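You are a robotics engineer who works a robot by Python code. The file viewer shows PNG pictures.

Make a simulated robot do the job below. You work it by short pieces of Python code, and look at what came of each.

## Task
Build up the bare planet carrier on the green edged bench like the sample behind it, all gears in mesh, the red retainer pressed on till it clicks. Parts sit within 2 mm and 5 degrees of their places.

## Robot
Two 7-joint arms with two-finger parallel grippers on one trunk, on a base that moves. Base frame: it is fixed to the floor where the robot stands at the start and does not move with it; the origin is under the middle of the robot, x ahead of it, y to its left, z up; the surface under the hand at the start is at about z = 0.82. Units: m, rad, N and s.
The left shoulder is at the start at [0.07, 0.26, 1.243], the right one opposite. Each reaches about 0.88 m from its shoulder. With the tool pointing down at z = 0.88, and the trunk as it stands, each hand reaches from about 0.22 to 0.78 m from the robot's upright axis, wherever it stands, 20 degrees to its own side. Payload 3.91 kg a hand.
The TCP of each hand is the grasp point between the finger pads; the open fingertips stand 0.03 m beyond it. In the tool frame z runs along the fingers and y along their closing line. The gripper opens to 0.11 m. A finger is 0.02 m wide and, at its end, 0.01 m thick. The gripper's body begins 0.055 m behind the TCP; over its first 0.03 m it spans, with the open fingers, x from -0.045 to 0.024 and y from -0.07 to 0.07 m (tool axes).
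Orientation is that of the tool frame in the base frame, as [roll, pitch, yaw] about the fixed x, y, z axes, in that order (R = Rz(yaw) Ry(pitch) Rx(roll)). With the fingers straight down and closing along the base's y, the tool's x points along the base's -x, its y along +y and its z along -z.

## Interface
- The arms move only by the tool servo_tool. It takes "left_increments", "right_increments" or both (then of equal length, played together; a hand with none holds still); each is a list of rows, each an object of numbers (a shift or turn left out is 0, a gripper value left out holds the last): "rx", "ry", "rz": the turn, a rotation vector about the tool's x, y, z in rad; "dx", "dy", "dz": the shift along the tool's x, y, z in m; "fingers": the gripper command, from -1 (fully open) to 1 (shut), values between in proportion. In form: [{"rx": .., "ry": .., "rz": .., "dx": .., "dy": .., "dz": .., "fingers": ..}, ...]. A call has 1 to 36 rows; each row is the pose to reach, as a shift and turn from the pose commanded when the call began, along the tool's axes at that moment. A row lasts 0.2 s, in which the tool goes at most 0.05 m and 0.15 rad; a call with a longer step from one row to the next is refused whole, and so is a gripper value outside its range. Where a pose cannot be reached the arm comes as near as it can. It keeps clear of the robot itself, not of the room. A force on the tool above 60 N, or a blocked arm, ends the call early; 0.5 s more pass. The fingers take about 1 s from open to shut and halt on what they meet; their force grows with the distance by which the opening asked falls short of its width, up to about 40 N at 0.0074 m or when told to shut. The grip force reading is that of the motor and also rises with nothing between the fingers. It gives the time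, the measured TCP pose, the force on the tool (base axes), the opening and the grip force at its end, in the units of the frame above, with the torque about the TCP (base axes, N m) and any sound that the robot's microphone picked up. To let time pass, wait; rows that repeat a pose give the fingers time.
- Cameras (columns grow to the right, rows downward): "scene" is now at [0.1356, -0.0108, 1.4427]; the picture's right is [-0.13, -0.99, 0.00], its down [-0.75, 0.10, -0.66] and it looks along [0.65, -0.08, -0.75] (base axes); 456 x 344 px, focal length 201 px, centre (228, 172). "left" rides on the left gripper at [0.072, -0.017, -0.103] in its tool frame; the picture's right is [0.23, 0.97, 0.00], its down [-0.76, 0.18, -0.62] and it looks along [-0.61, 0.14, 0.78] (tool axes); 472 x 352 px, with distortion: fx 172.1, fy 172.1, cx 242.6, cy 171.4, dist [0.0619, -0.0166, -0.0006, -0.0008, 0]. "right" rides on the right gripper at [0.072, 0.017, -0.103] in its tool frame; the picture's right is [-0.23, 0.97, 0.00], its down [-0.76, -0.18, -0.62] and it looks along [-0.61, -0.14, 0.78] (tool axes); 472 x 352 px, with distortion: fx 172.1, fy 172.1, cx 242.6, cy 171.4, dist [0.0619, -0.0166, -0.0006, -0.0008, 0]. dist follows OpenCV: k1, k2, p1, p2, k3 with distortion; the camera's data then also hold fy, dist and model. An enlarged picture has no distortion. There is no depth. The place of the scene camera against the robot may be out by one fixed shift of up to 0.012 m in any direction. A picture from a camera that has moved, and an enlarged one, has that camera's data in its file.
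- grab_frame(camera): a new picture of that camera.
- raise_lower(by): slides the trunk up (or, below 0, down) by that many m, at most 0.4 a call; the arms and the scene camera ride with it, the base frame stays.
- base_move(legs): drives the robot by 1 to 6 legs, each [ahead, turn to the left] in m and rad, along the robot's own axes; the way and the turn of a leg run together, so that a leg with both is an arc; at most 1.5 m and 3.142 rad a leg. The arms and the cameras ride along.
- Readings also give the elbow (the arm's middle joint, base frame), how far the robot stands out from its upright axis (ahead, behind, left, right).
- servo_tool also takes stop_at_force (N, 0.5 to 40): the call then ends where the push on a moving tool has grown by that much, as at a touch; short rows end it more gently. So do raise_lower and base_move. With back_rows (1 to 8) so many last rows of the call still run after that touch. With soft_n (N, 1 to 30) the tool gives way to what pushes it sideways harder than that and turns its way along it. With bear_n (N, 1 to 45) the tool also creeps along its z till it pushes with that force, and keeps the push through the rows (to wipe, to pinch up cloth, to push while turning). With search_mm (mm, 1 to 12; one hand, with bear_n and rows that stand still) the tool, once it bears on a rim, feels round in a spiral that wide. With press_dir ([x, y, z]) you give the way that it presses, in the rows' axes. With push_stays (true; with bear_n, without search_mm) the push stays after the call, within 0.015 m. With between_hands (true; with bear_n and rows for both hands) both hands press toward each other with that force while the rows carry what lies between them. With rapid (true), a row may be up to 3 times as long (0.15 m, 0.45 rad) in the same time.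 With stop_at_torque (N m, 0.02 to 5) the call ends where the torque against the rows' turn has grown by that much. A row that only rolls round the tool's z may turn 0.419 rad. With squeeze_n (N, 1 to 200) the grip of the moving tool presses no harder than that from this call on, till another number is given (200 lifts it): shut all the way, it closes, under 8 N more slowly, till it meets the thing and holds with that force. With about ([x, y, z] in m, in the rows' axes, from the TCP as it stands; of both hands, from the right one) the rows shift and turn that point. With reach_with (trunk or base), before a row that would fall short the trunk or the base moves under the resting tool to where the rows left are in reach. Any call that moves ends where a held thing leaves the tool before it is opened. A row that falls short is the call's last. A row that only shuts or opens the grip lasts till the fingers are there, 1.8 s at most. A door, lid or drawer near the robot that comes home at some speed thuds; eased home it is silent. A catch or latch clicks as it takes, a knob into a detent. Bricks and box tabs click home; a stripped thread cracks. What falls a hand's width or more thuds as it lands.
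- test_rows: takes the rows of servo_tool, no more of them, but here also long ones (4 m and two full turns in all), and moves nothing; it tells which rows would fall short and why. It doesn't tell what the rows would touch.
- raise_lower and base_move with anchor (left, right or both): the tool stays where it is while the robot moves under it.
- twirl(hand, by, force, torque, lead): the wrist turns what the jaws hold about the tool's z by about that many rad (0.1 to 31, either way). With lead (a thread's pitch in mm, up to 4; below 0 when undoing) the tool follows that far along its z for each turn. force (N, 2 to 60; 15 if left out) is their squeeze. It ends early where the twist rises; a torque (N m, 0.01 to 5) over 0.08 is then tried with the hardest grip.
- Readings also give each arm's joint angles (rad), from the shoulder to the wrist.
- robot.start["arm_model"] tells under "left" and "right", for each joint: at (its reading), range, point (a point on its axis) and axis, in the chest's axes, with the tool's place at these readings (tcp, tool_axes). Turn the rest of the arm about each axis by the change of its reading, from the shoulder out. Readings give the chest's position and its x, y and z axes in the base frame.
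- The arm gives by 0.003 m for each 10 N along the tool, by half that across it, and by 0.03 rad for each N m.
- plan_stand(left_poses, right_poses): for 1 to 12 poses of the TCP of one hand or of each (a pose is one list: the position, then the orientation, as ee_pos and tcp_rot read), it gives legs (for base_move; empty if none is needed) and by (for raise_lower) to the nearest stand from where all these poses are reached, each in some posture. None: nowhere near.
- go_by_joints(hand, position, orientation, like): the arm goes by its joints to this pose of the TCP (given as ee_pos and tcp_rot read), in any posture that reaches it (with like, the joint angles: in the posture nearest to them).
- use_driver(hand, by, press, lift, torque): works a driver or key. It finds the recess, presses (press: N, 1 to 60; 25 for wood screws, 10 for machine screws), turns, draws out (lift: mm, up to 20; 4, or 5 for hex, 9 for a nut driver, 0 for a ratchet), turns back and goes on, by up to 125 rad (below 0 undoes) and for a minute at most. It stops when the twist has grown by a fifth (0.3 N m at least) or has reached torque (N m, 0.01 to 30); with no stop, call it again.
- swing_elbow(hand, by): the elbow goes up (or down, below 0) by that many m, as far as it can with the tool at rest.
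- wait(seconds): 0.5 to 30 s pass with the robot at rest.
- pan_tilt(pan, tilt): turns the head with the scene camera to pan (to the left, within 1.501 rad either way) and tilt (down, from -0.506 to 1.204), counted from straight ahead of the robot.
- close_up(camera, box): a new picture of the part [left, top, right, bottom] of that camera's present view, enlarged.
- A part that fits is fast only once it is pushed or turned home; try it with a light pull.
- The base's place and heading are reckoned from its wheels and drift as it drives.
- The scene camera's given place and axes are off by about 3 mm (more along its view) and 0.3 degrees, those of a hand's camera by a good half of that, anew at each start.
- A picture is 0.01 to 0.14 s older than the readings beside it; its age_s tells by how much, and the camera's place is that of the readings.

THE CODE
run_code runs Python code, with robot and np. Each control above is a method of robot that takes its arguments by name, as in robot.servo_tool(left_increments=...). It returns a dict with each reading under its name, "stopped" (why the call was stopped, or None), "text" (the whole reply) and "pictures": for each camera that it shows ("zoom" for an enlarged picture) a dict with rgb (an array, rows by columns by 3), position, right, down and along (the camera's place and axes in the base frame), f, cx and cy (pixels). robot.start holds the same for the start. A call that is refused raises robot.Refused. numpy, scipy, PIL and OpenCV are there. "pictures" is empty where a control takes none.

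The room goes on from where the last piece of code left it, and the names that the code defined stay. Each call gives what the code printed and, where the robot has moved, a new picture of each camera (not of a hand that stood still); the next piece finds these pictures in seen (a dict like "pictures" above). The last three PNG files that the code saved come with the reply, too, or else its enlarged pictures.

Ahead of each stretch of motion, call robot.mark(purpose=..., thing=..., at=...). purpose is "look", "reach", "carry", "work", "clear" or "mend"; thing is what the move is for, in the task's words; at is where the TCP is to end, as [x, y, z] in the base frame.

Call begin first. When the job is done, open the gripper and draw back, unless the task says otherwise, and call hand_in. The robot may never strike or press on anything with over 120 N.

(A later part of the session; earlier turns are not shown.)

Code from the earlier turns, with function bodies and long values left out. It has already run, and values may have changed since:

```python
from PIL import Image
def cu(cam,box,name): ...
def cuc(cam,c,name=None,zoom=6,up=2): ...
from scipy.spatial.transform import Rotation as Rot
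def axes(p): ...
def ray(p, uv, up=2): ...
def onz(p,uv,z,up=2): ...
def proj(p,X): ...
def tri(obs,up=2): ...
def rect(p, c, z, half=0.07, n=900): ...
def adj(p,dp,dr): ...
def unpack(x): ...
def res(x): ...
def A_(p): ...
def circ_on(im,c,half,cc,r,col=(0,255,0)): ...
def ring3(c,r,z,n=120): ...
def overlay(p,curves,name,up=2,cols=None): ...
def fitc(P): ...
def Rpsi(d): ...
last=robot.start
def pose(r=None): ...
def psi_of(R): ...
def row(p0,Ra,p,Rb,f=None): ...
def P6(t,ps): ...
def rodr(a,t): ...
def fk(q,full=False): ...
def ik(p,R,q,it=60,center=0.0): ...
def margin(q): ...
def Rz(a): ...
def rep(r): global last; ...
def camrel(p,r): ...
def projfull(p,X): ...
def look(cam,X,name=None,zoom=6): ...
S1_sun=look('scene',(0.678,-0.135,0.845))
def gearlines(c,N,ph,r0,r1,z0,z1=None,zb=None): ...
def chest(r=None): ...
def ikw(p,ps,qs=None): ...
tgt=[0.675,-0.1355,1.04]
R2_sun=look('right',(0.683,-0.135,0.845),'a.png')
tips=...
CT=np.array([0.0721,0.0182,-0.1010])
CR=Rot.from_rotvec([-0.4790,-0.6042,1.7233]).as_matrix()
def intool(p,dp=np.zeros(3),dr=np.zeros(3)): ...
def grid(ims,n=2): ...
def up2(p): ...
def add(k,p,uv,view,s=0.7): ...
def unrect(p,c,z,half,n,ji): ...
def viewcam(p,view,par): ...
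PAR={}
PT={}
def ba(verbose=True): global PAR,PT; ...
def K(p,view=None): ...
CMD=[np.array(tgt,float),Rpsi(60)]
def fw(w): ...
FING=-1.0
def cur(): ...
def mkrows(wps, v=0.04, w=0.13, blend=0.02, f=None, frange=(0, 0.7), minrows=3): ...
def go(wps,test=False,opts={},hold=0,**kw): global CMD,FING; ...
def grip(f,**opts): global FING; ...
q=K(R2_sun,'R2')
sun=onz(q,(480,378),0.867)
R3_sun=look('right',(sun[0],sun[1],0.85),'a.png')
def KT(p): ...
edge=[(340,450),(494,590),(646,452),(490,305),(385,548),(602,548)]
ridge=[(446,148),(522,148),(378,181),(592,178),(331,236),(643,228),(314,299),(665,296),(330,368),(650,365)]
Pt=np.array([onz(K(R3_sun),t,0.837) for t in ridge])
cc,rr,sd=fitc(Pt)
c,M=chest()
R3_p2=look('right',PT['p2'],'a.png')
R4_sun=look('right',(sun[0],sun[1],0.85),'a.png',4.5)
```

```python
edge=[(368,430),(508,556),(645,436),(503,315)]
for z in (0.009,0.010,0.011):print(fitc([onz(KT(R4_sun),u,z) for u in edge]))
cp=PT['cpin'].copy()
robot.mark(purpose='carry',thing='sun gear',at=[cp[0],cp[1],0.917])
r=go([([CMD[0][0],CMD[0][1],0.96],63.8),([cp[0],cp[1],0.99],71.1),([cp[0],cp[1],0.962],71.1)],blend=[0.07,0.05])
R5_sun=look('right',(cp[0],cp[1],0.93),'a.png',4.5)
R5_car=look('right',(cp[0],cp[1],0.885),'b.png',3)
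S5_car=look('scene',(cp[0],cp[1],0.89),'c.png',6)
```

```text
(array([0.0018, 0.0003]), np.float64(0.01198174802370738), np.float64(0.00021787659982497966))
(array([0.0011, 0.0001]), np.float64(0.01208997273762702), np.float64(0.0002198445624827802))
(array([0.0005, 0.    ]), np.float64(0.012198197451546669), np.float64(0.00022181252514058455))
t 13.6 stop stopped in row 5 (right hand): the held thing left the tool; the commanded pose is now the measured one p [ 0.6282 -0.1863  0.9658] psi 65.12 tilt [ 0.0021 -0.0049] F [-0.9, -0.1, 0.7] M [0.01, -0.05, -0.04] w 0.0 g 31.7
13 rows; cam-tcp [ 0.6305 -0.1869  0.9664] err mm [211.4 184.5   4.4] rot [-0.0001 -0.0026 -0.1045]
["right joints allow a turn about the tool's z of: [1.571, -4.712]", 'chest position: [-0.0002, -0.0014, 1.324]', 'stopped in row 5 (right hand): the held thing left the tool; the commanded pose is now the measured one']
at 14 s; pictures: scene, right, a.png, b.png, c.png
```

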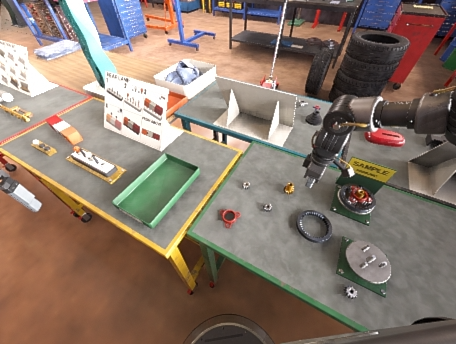

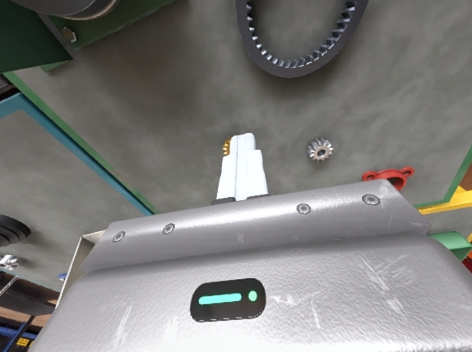

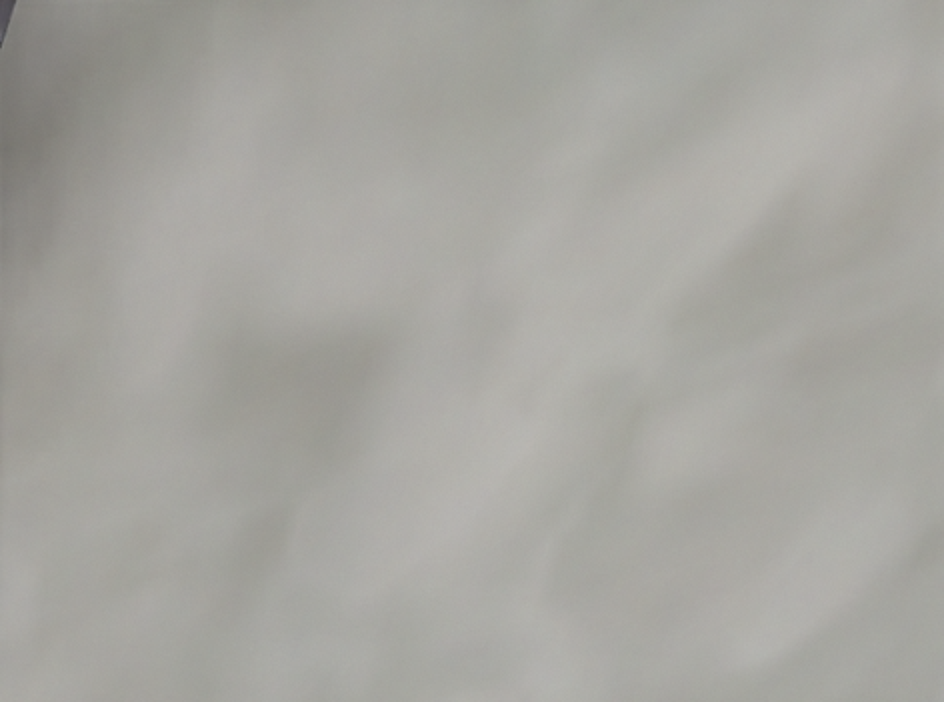

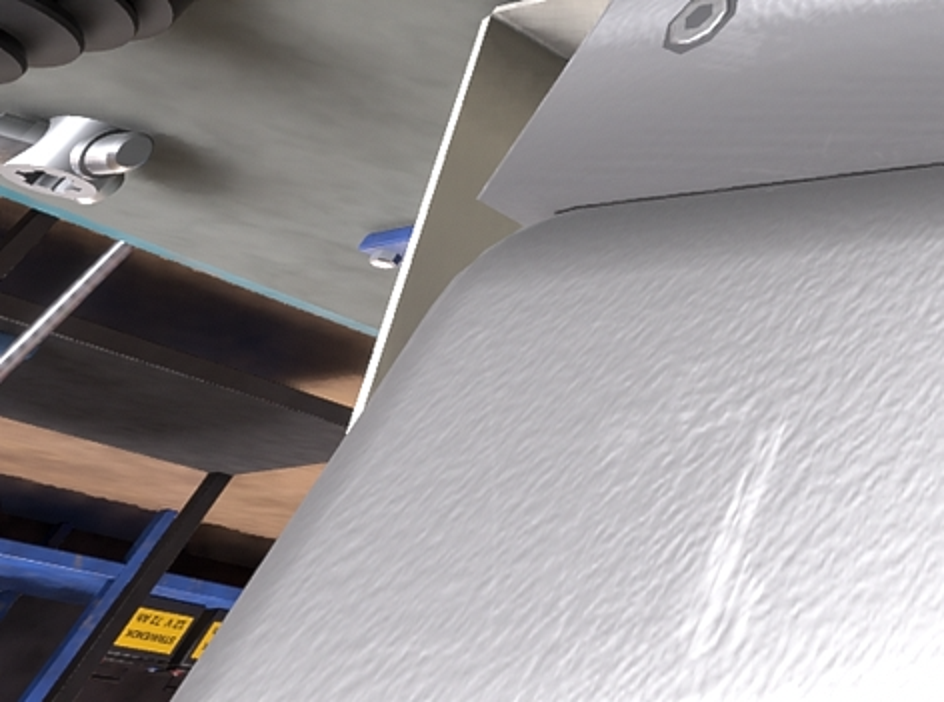

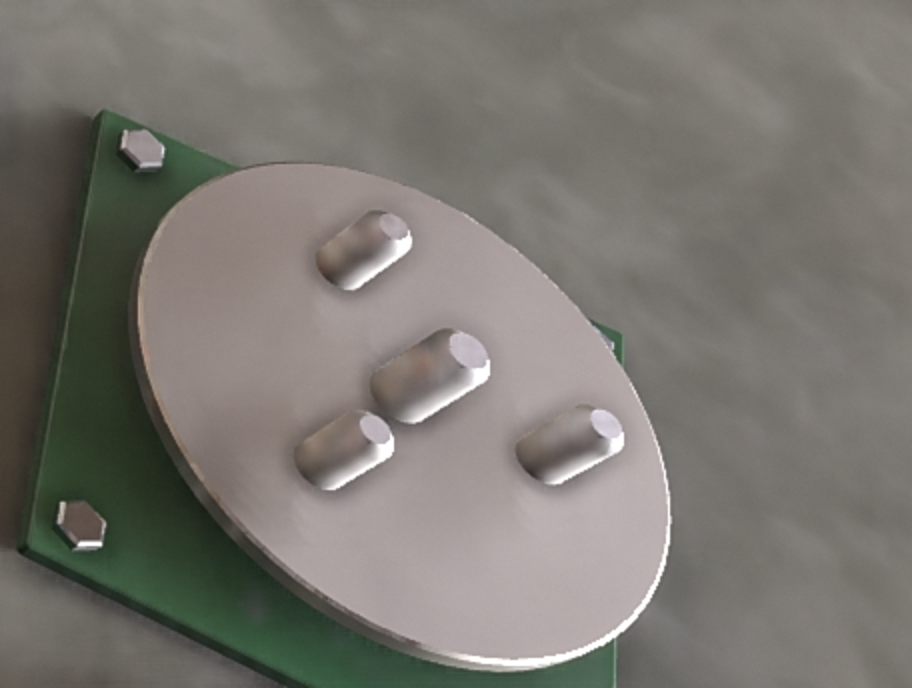

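```python
print(last['text'])
S5_sun=look('scene',(0.678,-0.135,0.845),'a.png',6)
Image.fromarray(up2(S1_sun)).save('b.png')
R5_sun=look('right',(0.682,-0.138,0.845),'c.png',6)
```

```text
time_s: 13.6
left_ee_pos: [0.2769, 0.5395, 1.1636]
left_tcp_rot: [3.14, 0.0, -2.84]
left_contact_force: [-0.5, -0.8, 0.6]
left_moment: [0.0, 0.01, -0.02]
left_grip_width: 0.1098
left_grasp_force: 0.0
left_joint angles: [-0.623, 2.197, 0.557, 2.082, -1.175, 0.351, 2.512]
left_elbow: [0.055, 0.6003, 1.4972]
right_ee_pos: [0.6282, -0.1863, 0.9658]
right_tcp_rot: [-3.138, 0.004, -2.005]
right_contact_force: [-0.9, -0.1, 0.7]
right_moment: [0.01, -0.05, -0.04]
right_grip_width: 0.0
right_grasp_force: 31.7
right_joint angles: [1.658, 0.714, -2.1, 1.552, -1.101, 0.073, 1.573]
right_elbow: [0.5008, -0.3535, 1.3343]
right joints allow a turn about the tool's z of: [1.571, -4.712]
trunk travel left (down, up): [-0.834, 0.106]
robot x, y, heading: [-0.0032, -0.0007, 0.298]
stands out: [0.603, 0.284, 0.64, 0.571]
chest position: [-0.0002, -0.0014, 1.324]
chest axes: [[0.9552, 0.296, 0.0009], [-0.296, 0.9552, 0.0009], [-0.0006, -0.0011, 1.0]]
head pan, tilt: [-0.127, 0.85]
stopped in row 5 (right hand): the held thing left the tool; the commanded pose is now the measured one
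at 14 s; pictures: a.png, b.png, c.png
```

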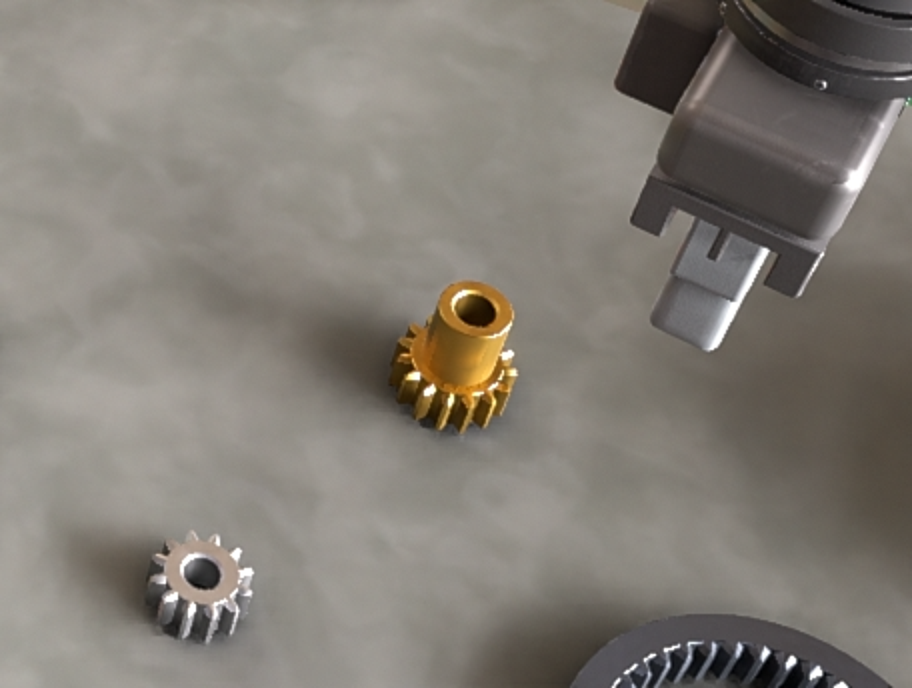

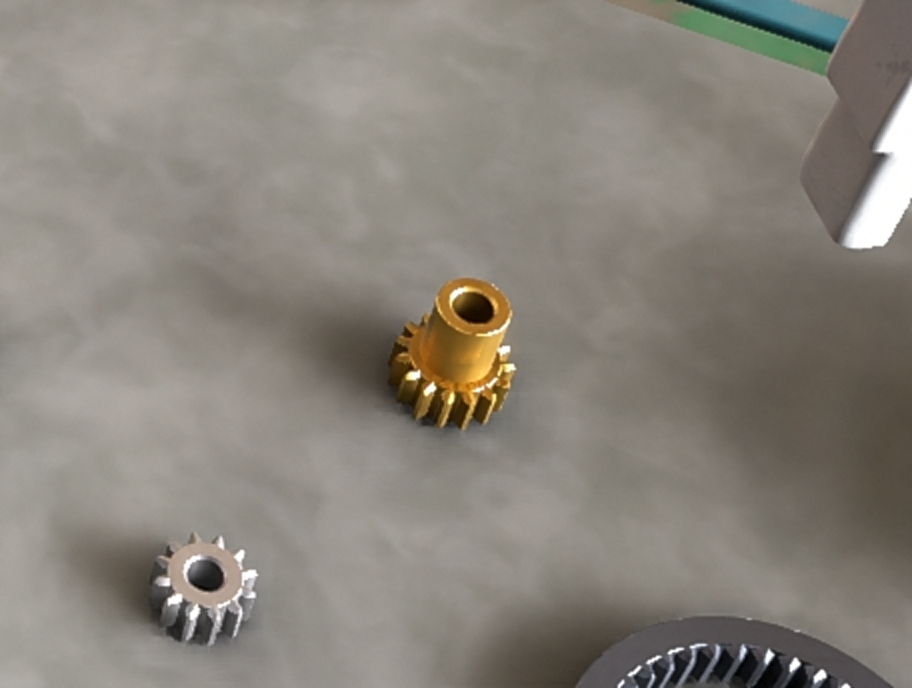

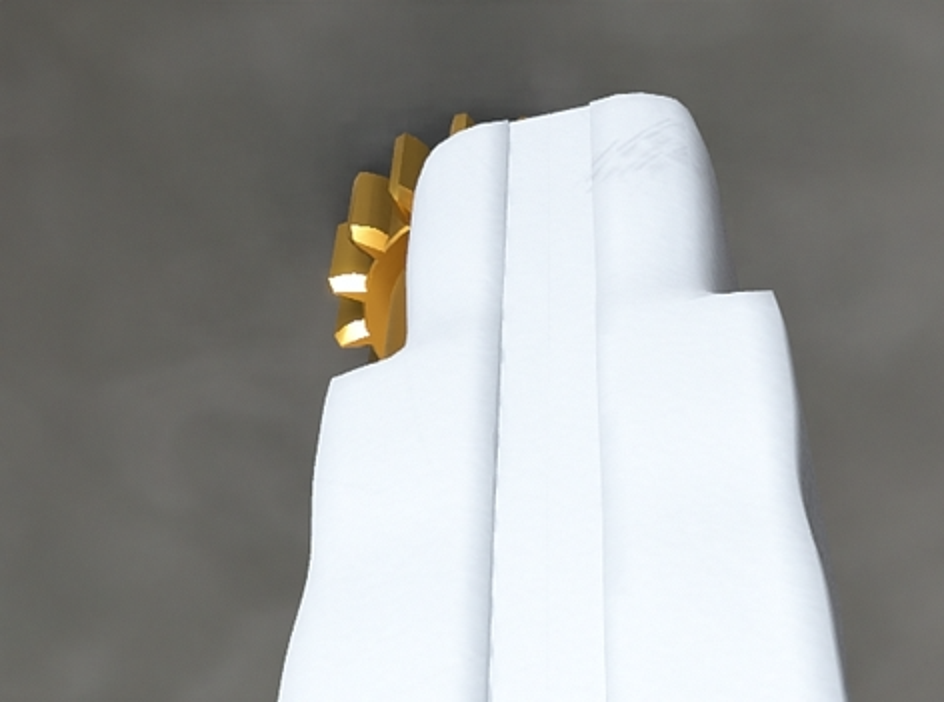

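```python
d=(onz(K(S5_sun),(476,308),0.867)-onz(K(S5_sun),(201,572),0.8374))-(onz(K(S1_sun),(473,306),0.867)-onz(K(S1_sun),(205,574),0.8374));print(d)
sun2=np.array([0.6818,-0.1384,0])+d
p_,R_=pose();CMD=[(p_+CMD[0])/2,Rot.from_matrix([R_,CMD[1]]).mean().as_matrix()]
robot.mark(purpose='mend',thing='sun gear',at=[sun2[0],sun2[1],0.871])
r=go([([sun2[0],sun2[1],0.955],63.8),([sun2[0],sun2[1],0.908],63.8)],f=fw(0.045),v=0.03,blend=0.035,frange=(0,0.5))
R6_sun=look('right',(sun2[0],sun2[1],0.85),'a.png',5.5)
```

```text
[-0.0012 -0.0024 -0.    ]
t 15.4 stop None p [ 0.6811 -0.1406  0.9066] psi 63.86 tilt [-0.003   0.0008] F [0.0, -0.8, 0.1] M [-0.01, -0.01, -0.01] w 0.0446 g 0.1
6 rows; cam-tcp [ 0.6813 -0.1405  0.9085] err mm [0.8 0.3 0.5] rot [-0.002   0.0015  0.0011]
["right joints allow a turn about the tool's z of: [1.745, -4.712]", 'chest position: [-0.0005, 0.0003, 1.3233]']
at 15 s; pictures: scene, right, a.png
```

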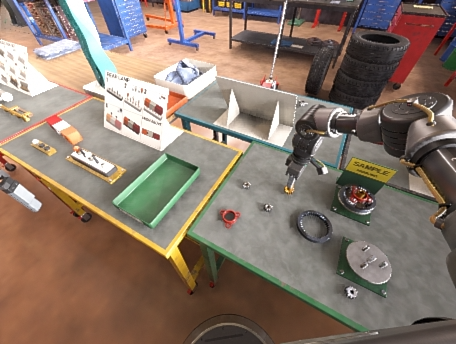

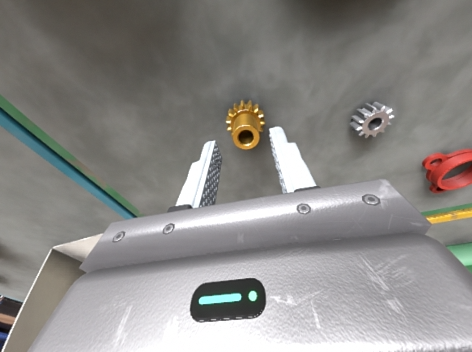

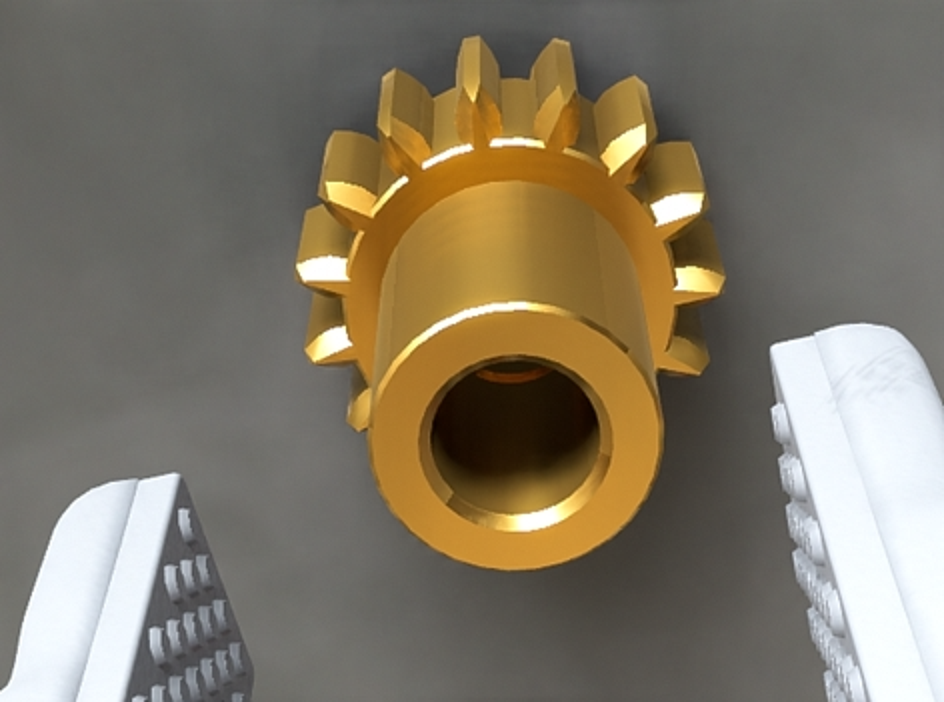

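```python
edge=[(368,435),(516,571),(663,436),(512,301),(410,530),(620,532)]
ct,rr,sd=fitc([onz(KT(R6_sun),u,0.9078-0.866) for u in edge]);print(ct,rr,sd)
ridge=[(478,147),(553,149),(412,176),(615,180),(364,227),(659,229),(347,286),(676,293),(355,348),(659,361)]
Pt=np.array([onz(K(R6_sun),t,0.837) for t in ridge]);cc,rr,sd=fitc(Pt);print(cc,rr,sd,np.degrees(np.arctan2(Pt[:,1]-cc[1],Pt[:,0]-cc[0]))%24)
g=CMD[0]+CMD[1]@np.r_[ct,0];g[2]=0.871;print(g)
r=go([(g,63.8)],v=0.015)
r=rep(robot.servo_tool(right_increments=[{'fingers':1.0},{'fingers':1.0}]));FING=1.0
robot.mark(purpose='carry',thing='sun gear',at=[cp[0],cp[1],0.911])
r=go([(g+[0,0,0.03],63.8)],v=0.008)
R7_sun=look('right',(g[0],g[1],0.88),'a.png',4.2)
```

```text
[0.0002 0.0018] 0.012389153920154196 8.159592827665667e-05
[ 0.6802 -0.1392] 0.01575335153214277 0.00010514879929329934 [2.1877 1.0193 2.5238 1.2259 2.7787 1.9949 0.8107 2.0411 0.0873 0.098 ]
[ 0.6788 -0.1402  0.871 ]
t 16.5 stop None p [ 0.6789 -0.1385  0.871 ] psi 63.86 tilt [-0.0024  0.0019] F [0.0, -0.3, 0.7] M [-0.02, -0.01, -0.01] w 0.0446 g 0.1
4 rows; cam-tcp [ 0.679  -0.1397  0.8718] err mm [0.2 0.5 0.8] rot [-0.0019  0.0031  0.0003]
["right joints allow a turn about the tool's z of: [1.92, -4.712]", 'chest position: [-0.0005, 0.0003, 1.3233]']
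t 17.5 stop None p [ 0.679  -0.1385  0.8709] psi 63.86 tilt [-0.0024  0.0019] F [0.4, 0.0, 0.8] M [-0.01, 0.05, -0.01] w 0.0243 g 40.4
t 19.0 stop None p [ 0.6783 -0.1379  0.8994] psi 63.86 tilt [-0.0024  0.0019] F [0.1, -0.6, -1.7] M [0.0, -0.01, 0.0] w 0.0243 g 40.0
6 rows; cam-tcp [ 0.6789 -0.1386  0.9012] err mm [0.1 1.6 0.2] rot [-0.0015  0.0031  0.0006]
["right joints allow a turn about the tool's z of: [1.745, -4.712]", 'chest position: [-0.0003, 0.0002, 1.3238]']
at 19 s; pictures: scene, right, a.png
```

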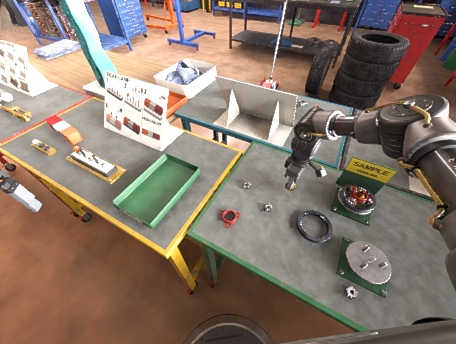

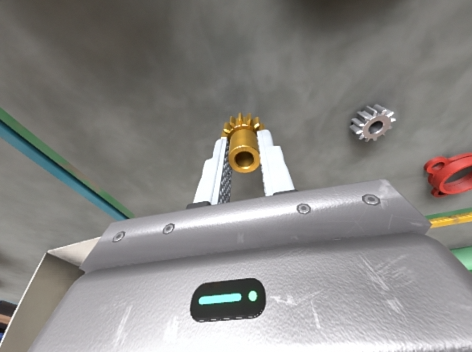

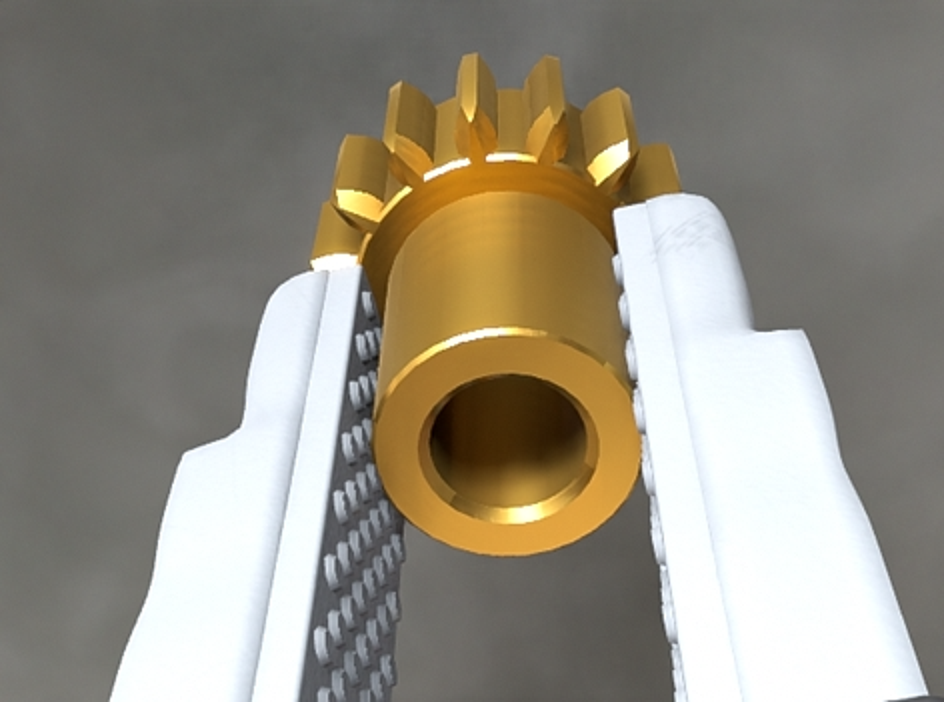

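```python
edge=[(374,435),(509,556),(641,440),(503,327)]
for z in (0.004,0.005,0.006):print(fitc([onz(KT(R7_sun),u,z) for u in edge]))
r=go([([CMD[0][0]-0.01,CMD[0][1]-0.01,0.95],64.5),([cp[0],cp[1],0.985],73.5),([cp[0],cp[1],0.958],73.5)],blend=[0.045,0.05],v=0.03)
if not r['stopped']:
    R8_sun=look('right',(cp[0],cp[1],0.937),'a.png',4.2)
    R8_car=look('right',(cp[0],cp[1],0.885),'b.png',3)
    S8_car=look('scene',(cp[0],cp[1],0.89),'c.png',6)
```

```text
(array([0.002 , 0.0002]), np.float64(0.012040523429287965), np.float64(0.00022217326027852127))
(array([0.0013, 0.0001]), np.float64(0.012154422999088935), np.float64(0.00022427494953776404))
(array([ 0.0006, -0.0001]), np.float64(0.012268322568889899), np.float64(0.00022637663879700886))
t 22.7 stop None p [ 0.4193 -0.3725  0.9573] psi 73.49 tilt [ 0.0018 -0.001 ] F [0.7, 0.2, -1.7] M [-0.04, 0.0, 0.01] w 0.0243 g 39.7
16 rows; cam-tcp [ 0.4201 -0.3717  0.9586] err mm [ 0.9 -0.3  0.6] rot [-0.0011 -0.0006  0.0014]
["right joints allow a turn about the tool's z of: [1.571, -4.189]", 'chest position: [0.0005, 0.0009, 1.3251]']
at 23 s; pictures: scene, right, a.png, b.png, c.png
```

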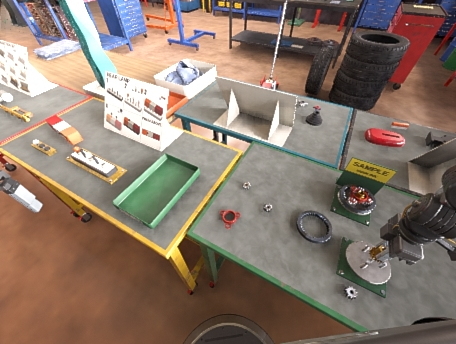

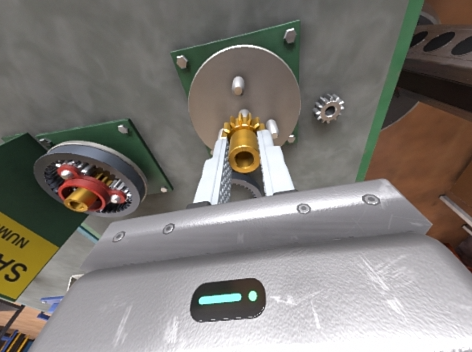

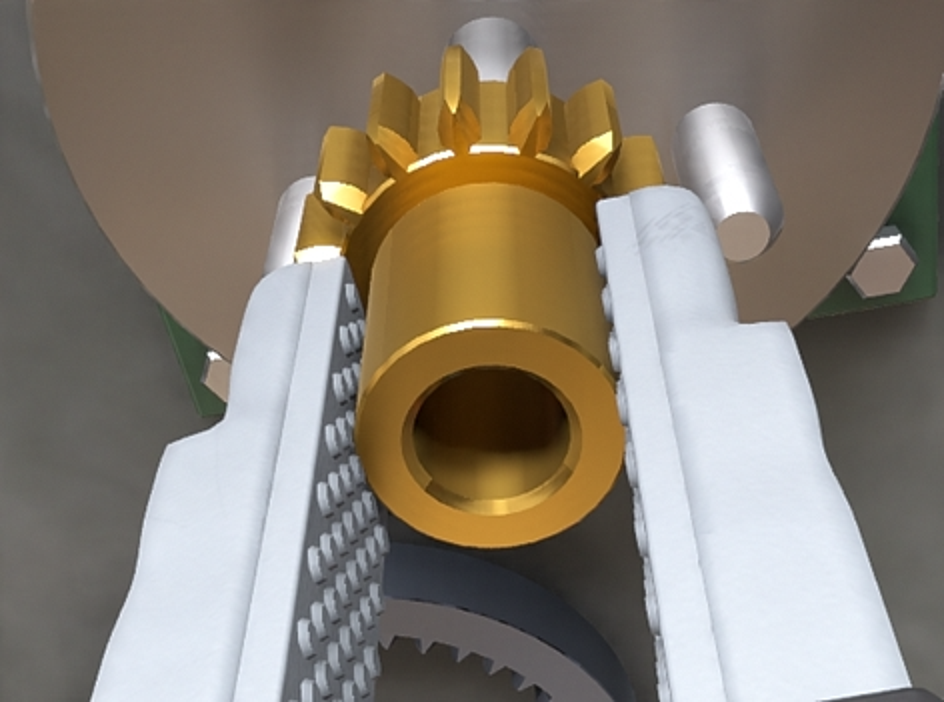

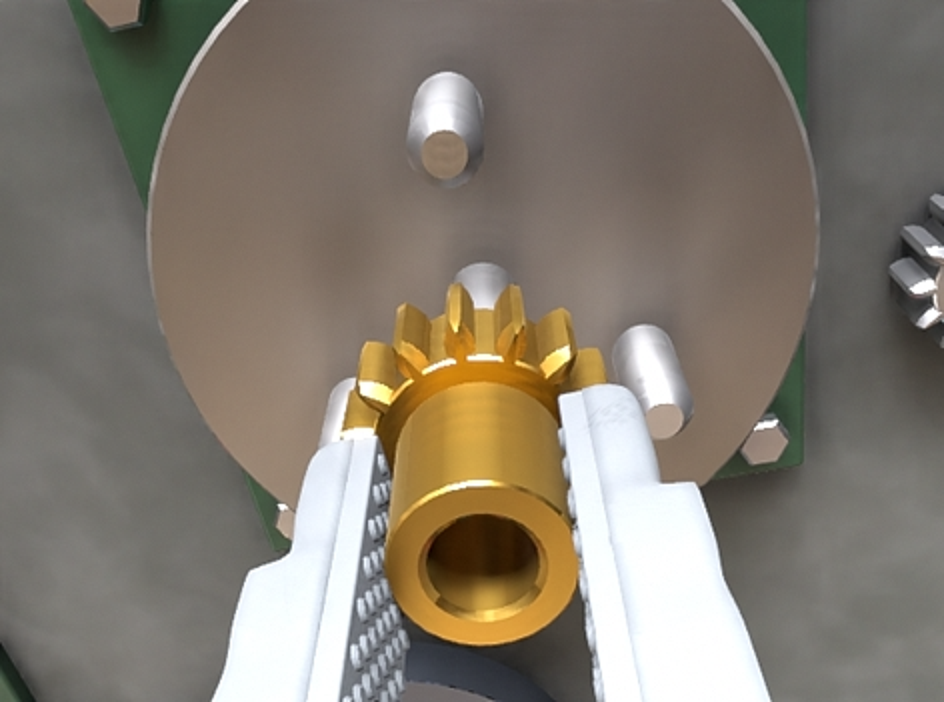

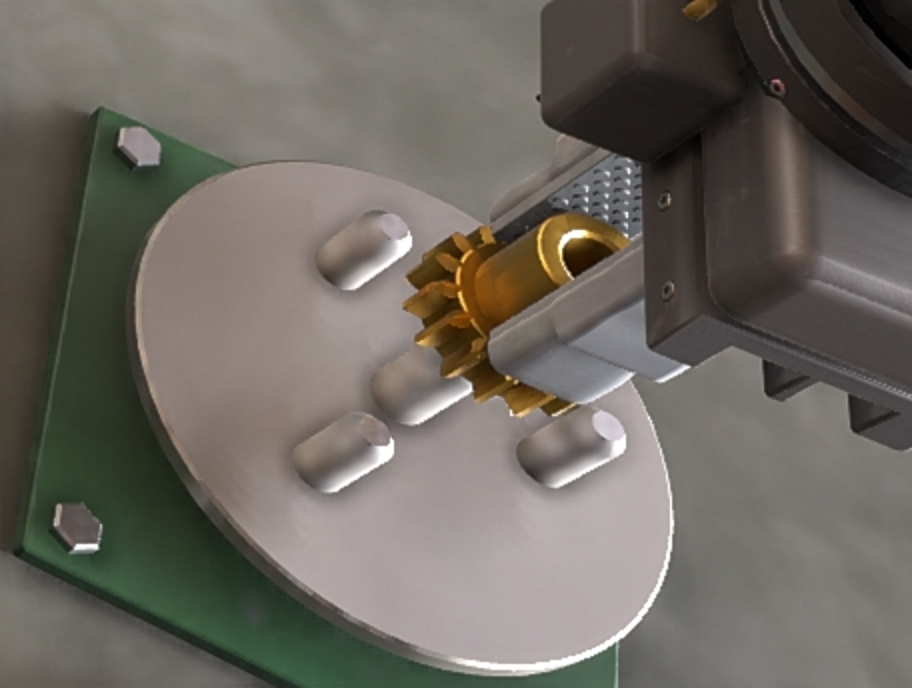

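```python
import inspect
add('C',R8_car,(444,154),'R8');add('A',R8_sun,(743,235),'R8');add('b1',R8_sun,(882,272),'R8',1.2)
R8_p1=look('right',PT['p1'],'a.png');print((proj(K(R8_p1),PT['p1'])+.5)*2-.5)
R8_b=look('right',(0.40,-0.428,0.8317),'b.png',2.8);print([(proj(K(R8_b),PT[k])+.5)*2-.5 for k in ('b2','b4')])
R8_s=look('right',(0.656,-0.388,0.88),'c.png',3.5);print([(proj(K(R8_s),PT[k])+.5)*2-.5 for k in ('sA','sC','ssun')])
print(onz(K(R8_car),(444,154),0.89)-PT['C'],onz(K(R8_sun),(743,235),0.89)-PT['A'])
a=onz(KT(R8_car),(444,154),0.068);b=onz(KT(R8_sun),(743,235),0.068);print(a,b,np.linalg.norm(a-b),0.03375*3**.5)
def ctr2(a,b,near):
    m=(a+b)/2;d=(b-a);n=np.array([-d[1],d[0],0])/(2*3**.5);return min([m+n,m-n],key=lambda x:np.linalg.norm((x-near)[:2]))
print('pin in tool',ctr2(a,b,np.zeros(3)))
ridge=[(463,154),(527,155),(406,178),(583,184),(360,222)]
Pt=np.array([onz(KT(R8_sun),t,0.035) for t in ridge]);print(fitc(Pt),Pt)
```

```text
[495.022  363.8616]
[array([797.7768, 203.5505]), array([197.925 , 340.1272])]
[array([633.1535, 426.3817]), array([313.1888, 258.964 ]), array([382.2878, 454.7131])]
[ 0.0002 -0.0006  0.    ] [-0.0002 -0.0002  0.    ]
[0.0343 0.0022 0.068 ] [-0.0175  0.0297  0.068 ] 0.05864467147754562 0.05845671475544961
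pin in tool [0.0004 0.001  0.068 ]
(array([ 0.0002, -0.0001]), np.float64(0.015198473431206208), np.float64(0.00012202703043569283)) [[ 0.0154  0.0007  0.035 ]
 [ 0.0138  0.0069  0.035 ]
 [ 0.0142 -0.0054  0.035 ]
 [ 0.0095  0.0118  0.035 ]
 [ 0.0106 -0.0113  0.035 ]]
at 23 s; pictures: a.png, b.png, c.png
```

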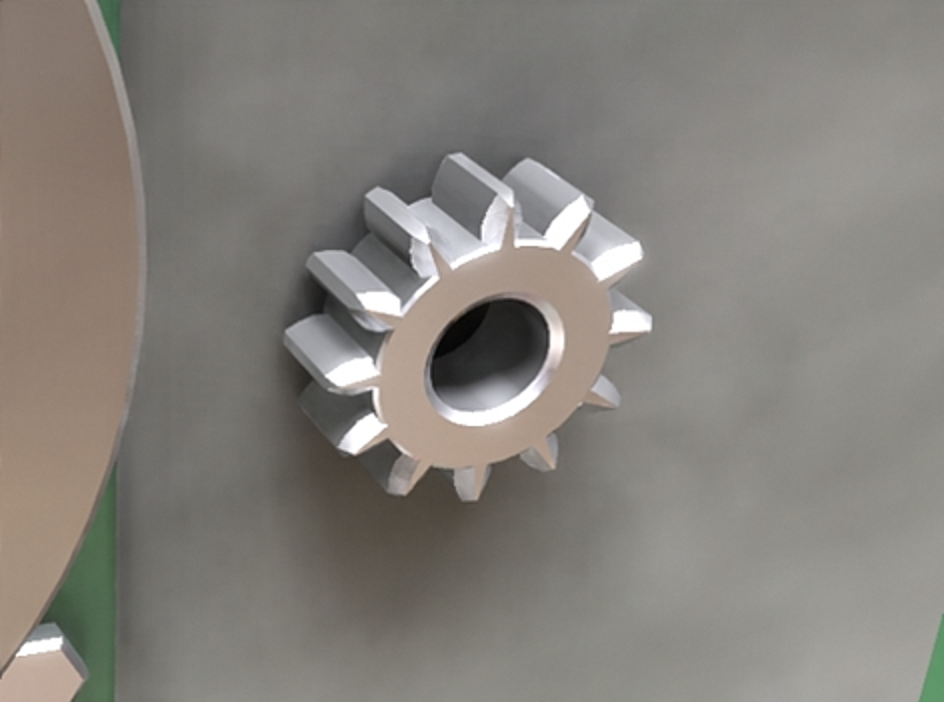

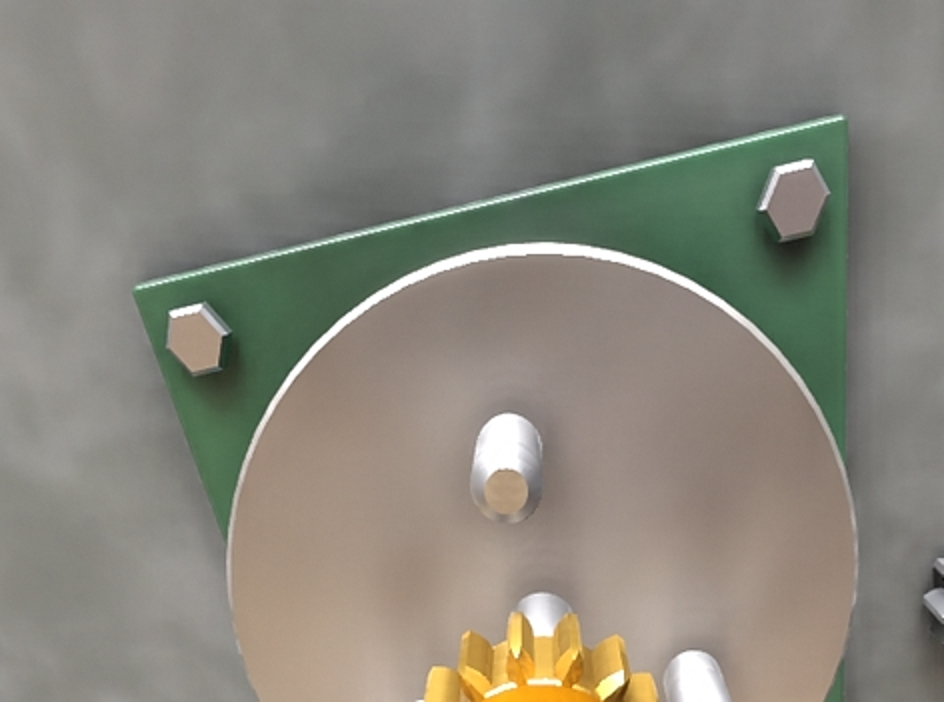

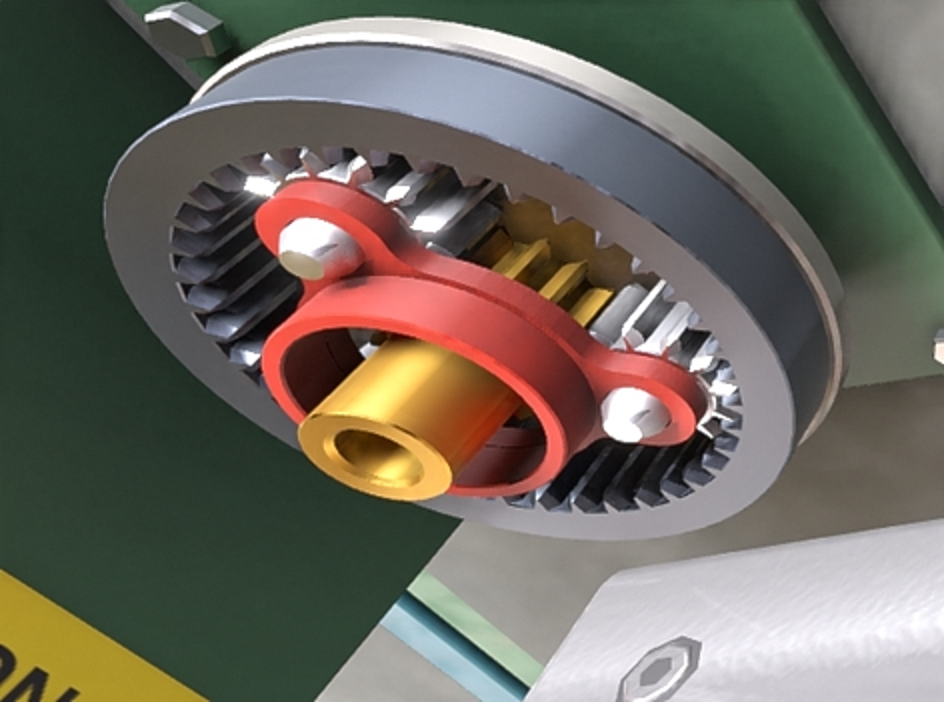

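```python
add('p1',R8_p1,(495,359),'R8');add('b2',R8_b,(795,204),'R8');add('b4',R8_b,(195,341),'R8')
add('sA',R8_s,(623,429),'R8',1.2);add('sC',R8_s,(302,264),'R8');add('ssun',R8_s,(376,458),'R8')
ba()
t=CMD[0]+CMD[1]@np.array([0.0001,0.001,0])
r=go([([t[0],t[1],0.951],73.5),([t[0],t[1],0.9085],73.5)],v=0.005,blend=0.003,opts=dict(stop_at_force=6))
R9=look('right',(cp[0],cp[1],0.885),'a.png',3)
S9=look('scene',(cp[0],cp[1],0.88),'b.png',6)
```

```text
cost 32.142853682887925 max 2.2933036863500065
{'R': array([ 1.1, -3.2, -0.2, -3.8,  2.5, -1.5]), 'S': array([ 3.3, -1.5,  4.8,  1.1, -1.4,  0. ]), 'L': array([-0.7,  1.2,  1.2, -1. ,  0.2, -0.9]), 'L0': array([ 0. , -0. , -0. , -0. , -0.1,  0. ]), 'R0': array([-0.2, -0.1,  0.7, -0.2, -0.8,  0. ]), 'R1': array([-0.2, -0.2, -0.3, -0.5,  0.9,  0.3]), 'R2': array([ 0.2,  0.1, -0. , -0. , -0.3, -0.2]), 'R8': array([ 0.2,  0.3, -0.4,  0.1,  0.6, -0.2]), 'S0': array([ 0.1,  0.1, -0. ,  0.4, -0.3,  0.4]), 'S1': array([-0.1, -0.1,  0. , -0.5,  0.2, -0.4]), 'base': array([ 0.6,  0.1, -0.8]), 'f': array([-0.2, -0.3, -0. ])}
{'A': array([ 0.3971, -0.3461,  0.89  ]), 'B': array([ 0.4525, -0.3648,  0.89  ]), 'C': array([ 0.4085, -0.4034,  0.8899]), 'b1': array([ 0.3822, -0.2967,  0.8321]), 'b2': array([ 0.3445, -0.4083,  0.832 ]), 'b3': array([ 0.4939, -0.3344,  0.832 ]), 'b4': array([ 0.4562, -0.4464,  0.8321]), 'cpin': array([ 0.4194, -0.3714,  0.895 ]), 'p1': array([ 0.3261, -0.3132,  0.8374]), 'p2': array([ 0.5775, -0.0551,  0.8374]), 'p3': array([0.6722, 0.0409, 0.8375]), 'ret_e1': array([0.479 , 0.0864, 0.8248]), 'ret_e2': array([0.53  , 0.0581, 0.8249]), 'ret_e3': array([0.5291, 0.1167, 0.8248]), 'ret_top': array([0.5115, 0.0869, 0.8358]), 'sA': array([ 0.6332, -0.3626,  0.8899]), 'sC': array([ 0.6446, -0.4203,  0.89  ]), 'sb1':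 array([ 0.6182, -0.3134,  0.832 ]), 'sb2': array([ 0.5804, -0.4248,  0.8321]), 'ssun': array([ 0.6561, -0.388 ,  0.9068]), 'sun': array([ 0.682 , -0.1377,  0.8653])}
t 25.6 stop stopped in row 12 (right hand): the force on the tool changed by as much as was asked; the commanded pose now lies on the row's line, as far along as the tool got p [ 0.4168 -0.3708  0.9137] psi 73.49 tilt [ 0.0018 -0.001 ] F [0.2, 0.0, -2.5] M [-0.02, 0.03, 0.03] w 0.0243 g 40.1
12 rows; cam-tcp [ 0.4195 -0.3718  0.9141] err mm [ 1.3 -0.6  5.6] rot [-0.0008  0.0016 -0.0003]
["right joints allow a turn about the tool's z of: [1.745, -4.189]", 'chest position: [-0.0001, -0.0002, 1.323]', "stopped in row 12 (right hand): the force on the tool changed by as much as was asked; the commanded pose now lies on the row's line, as far along as the tool got"]
at 26 s; pictures: scene, right, a.png, b.png
```

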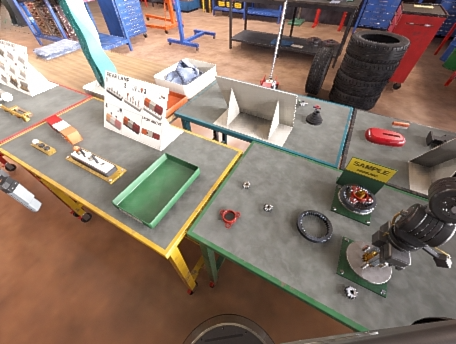

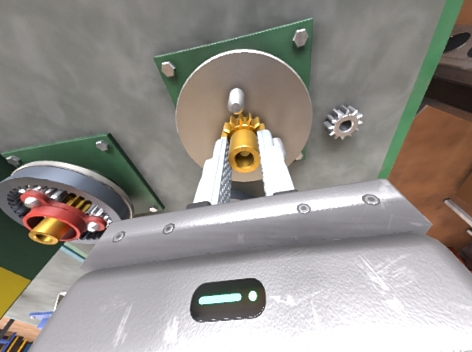

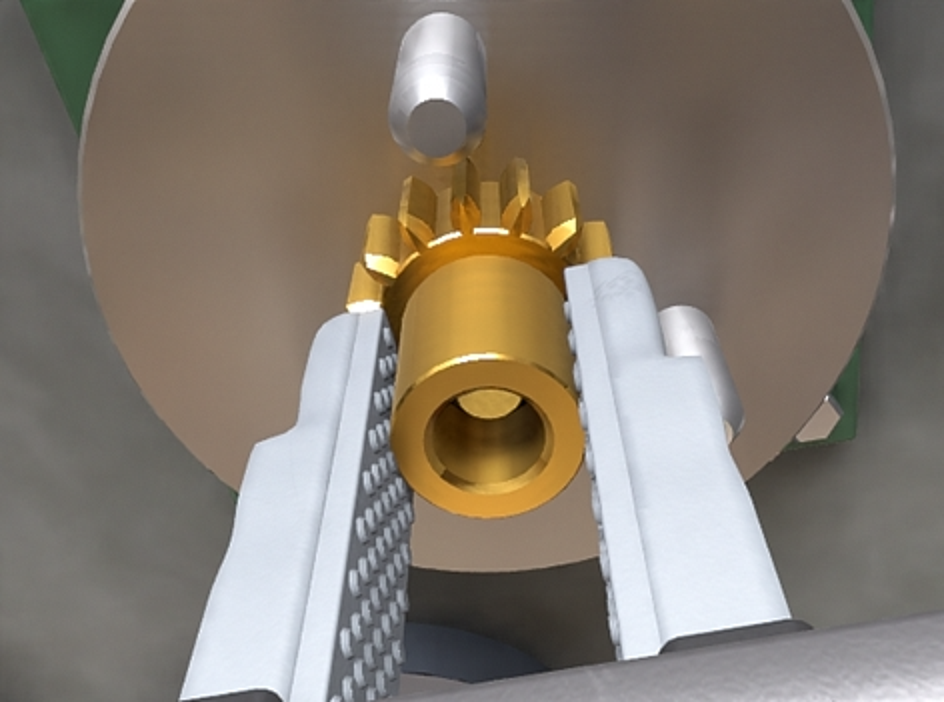

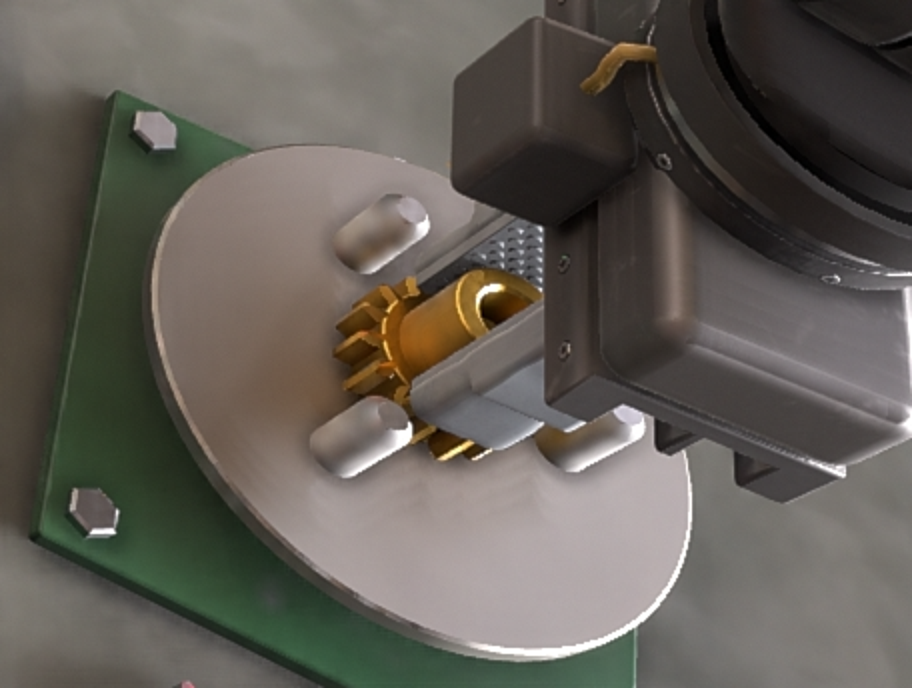

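```python
CMD=[np.array([t[0],t[1],0.9138]),Rpsi(73.5)]
ridge=[(446,274),(507,248),(566,250),(606,285),(609,340),(582,400),(531,445),(474,467),(422,461),(386,432),(379,384),(398,322)]
def phase(p,ridge,z,N=12):
    Pt=np.array([onz(p,t,z) for t in ridge]);cc,rr,sd=fitc(Pt);a=np.arctan2(Pt[:,1]-cc[1],Pt[:,0]-cc[0])
    ph=np.degrees(np.angle(np.exp(1j*N*a).mean()))/N;print('c',cc,'r %.4f sd %.5f'%(rr,sd),'phase %.2f'%ph,((np.degrees(a)-ph+180/N)%(360/N)-180/N).round(1));return cc,ph
cc,ph=phase(K(R8_p1,'R8'),ridge,0.8374)
ps1=ph+105
p1=PT['p1'].copy()
robot.mark(purpose='clear',thing='sun gear',at=[t[0],t[1],0.95])
grip(fw(0.033))
robot.mark(purpose='reach',thing='planet gear',at=[p1[0],p1[1],0.852])
r=go([([t[0],t[1],0.956],73.5),([p1[0]+0.01,p1[1]-0.006,0.935],ps1),([p1[0],p1[1],0.885],ps1)],f=fw(0.048),frange=(0.3,0.7),blend=[0.015,0.03],v=0.03)
if r:R10=look('right',p1,'a.png',6)
```

```text
c [ 0.3263 -0.3133] r 0.0120 sd 0.00015 phase 10.30 [ 0.9  0.8  0.8  0.1  0.4 -1.5 -2.8 -2.2 -1.   0.8  3.1  0.7]
t 26.2 stop None p [ 0.418  -0.371   0.9135] psi 73.37 tilt [-0.005   0.0009] F [-2.1, -1.1, 0.6] M [-0.02, 0.01, -0.08] w 0.0329 g 0.1
t 29.1 stop None p [ 0.3262 -0.3135  0.8839] psi 115.14 tilt [-0.0048 -0.0016] F [-0.6, 0.0, -0.4] M [-0.02, 0.0, 0.01] w 0.0473 g 0.1
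12 rows; cam-tcp [ 0.3284 -0.3123  0.8858] err mm [2.3 0.9 0.8] rot [-0.0056 -0.0016 -0.0015]
["right joints allow a turn about the tool's z of: [2.269, -3.665]", 'chest position: [0.001, 0.0006, 1.3222]']
at 29 s; pictures: scene, right, a.png
```

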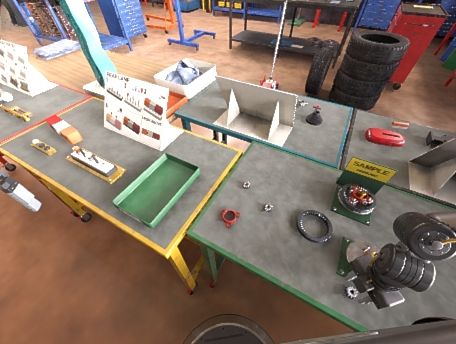

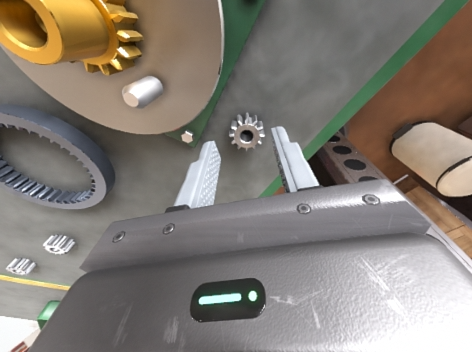

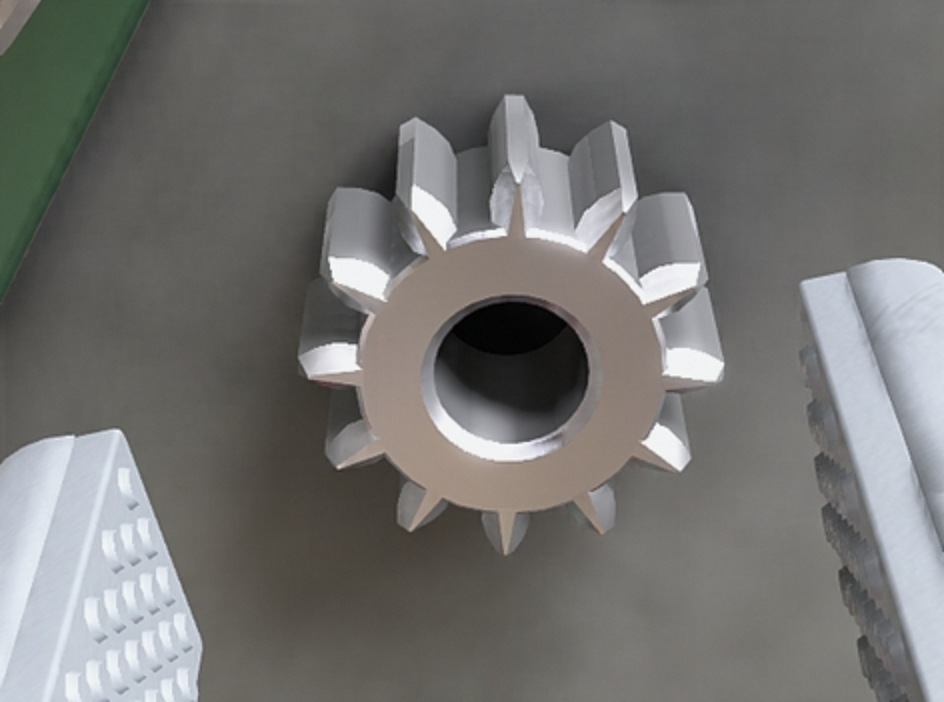

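```python
ridge=[(516,236),(594,256),(647,308),(664,380),(638,449),(579,498),(507,511),(435,494),(382,445),(362,377),(382,307),(438,254)]
ct,pht=phase(KT(R10),ridge,0.885-0.8374)
R10_A=look('right',(0.40,-0.352,0.882),'a.png',3);print((proj(K(R10_A),PT['A'])+.5)*2-.5)
overlay(K(R10_A),[ring3(PT['A'],0.0034,0.89),ring3(PT['b1'],0.005,0.832)]+gearlines(PT['cpin'],15,11.3,0.0157,0.021,0.8785,0.877,0.862),'a.png')
```

```text
c [-0.002   0.0023] r 0.0120 sd 0.00005 phase 13.94 [-0.6 -0.8 -1.7 -0.8  0.2  1.4  0.5  0.3  0.3  0.5  0.5  0.1]
[500.2933 455.0424]
at 29 s; pictures: a.png
```

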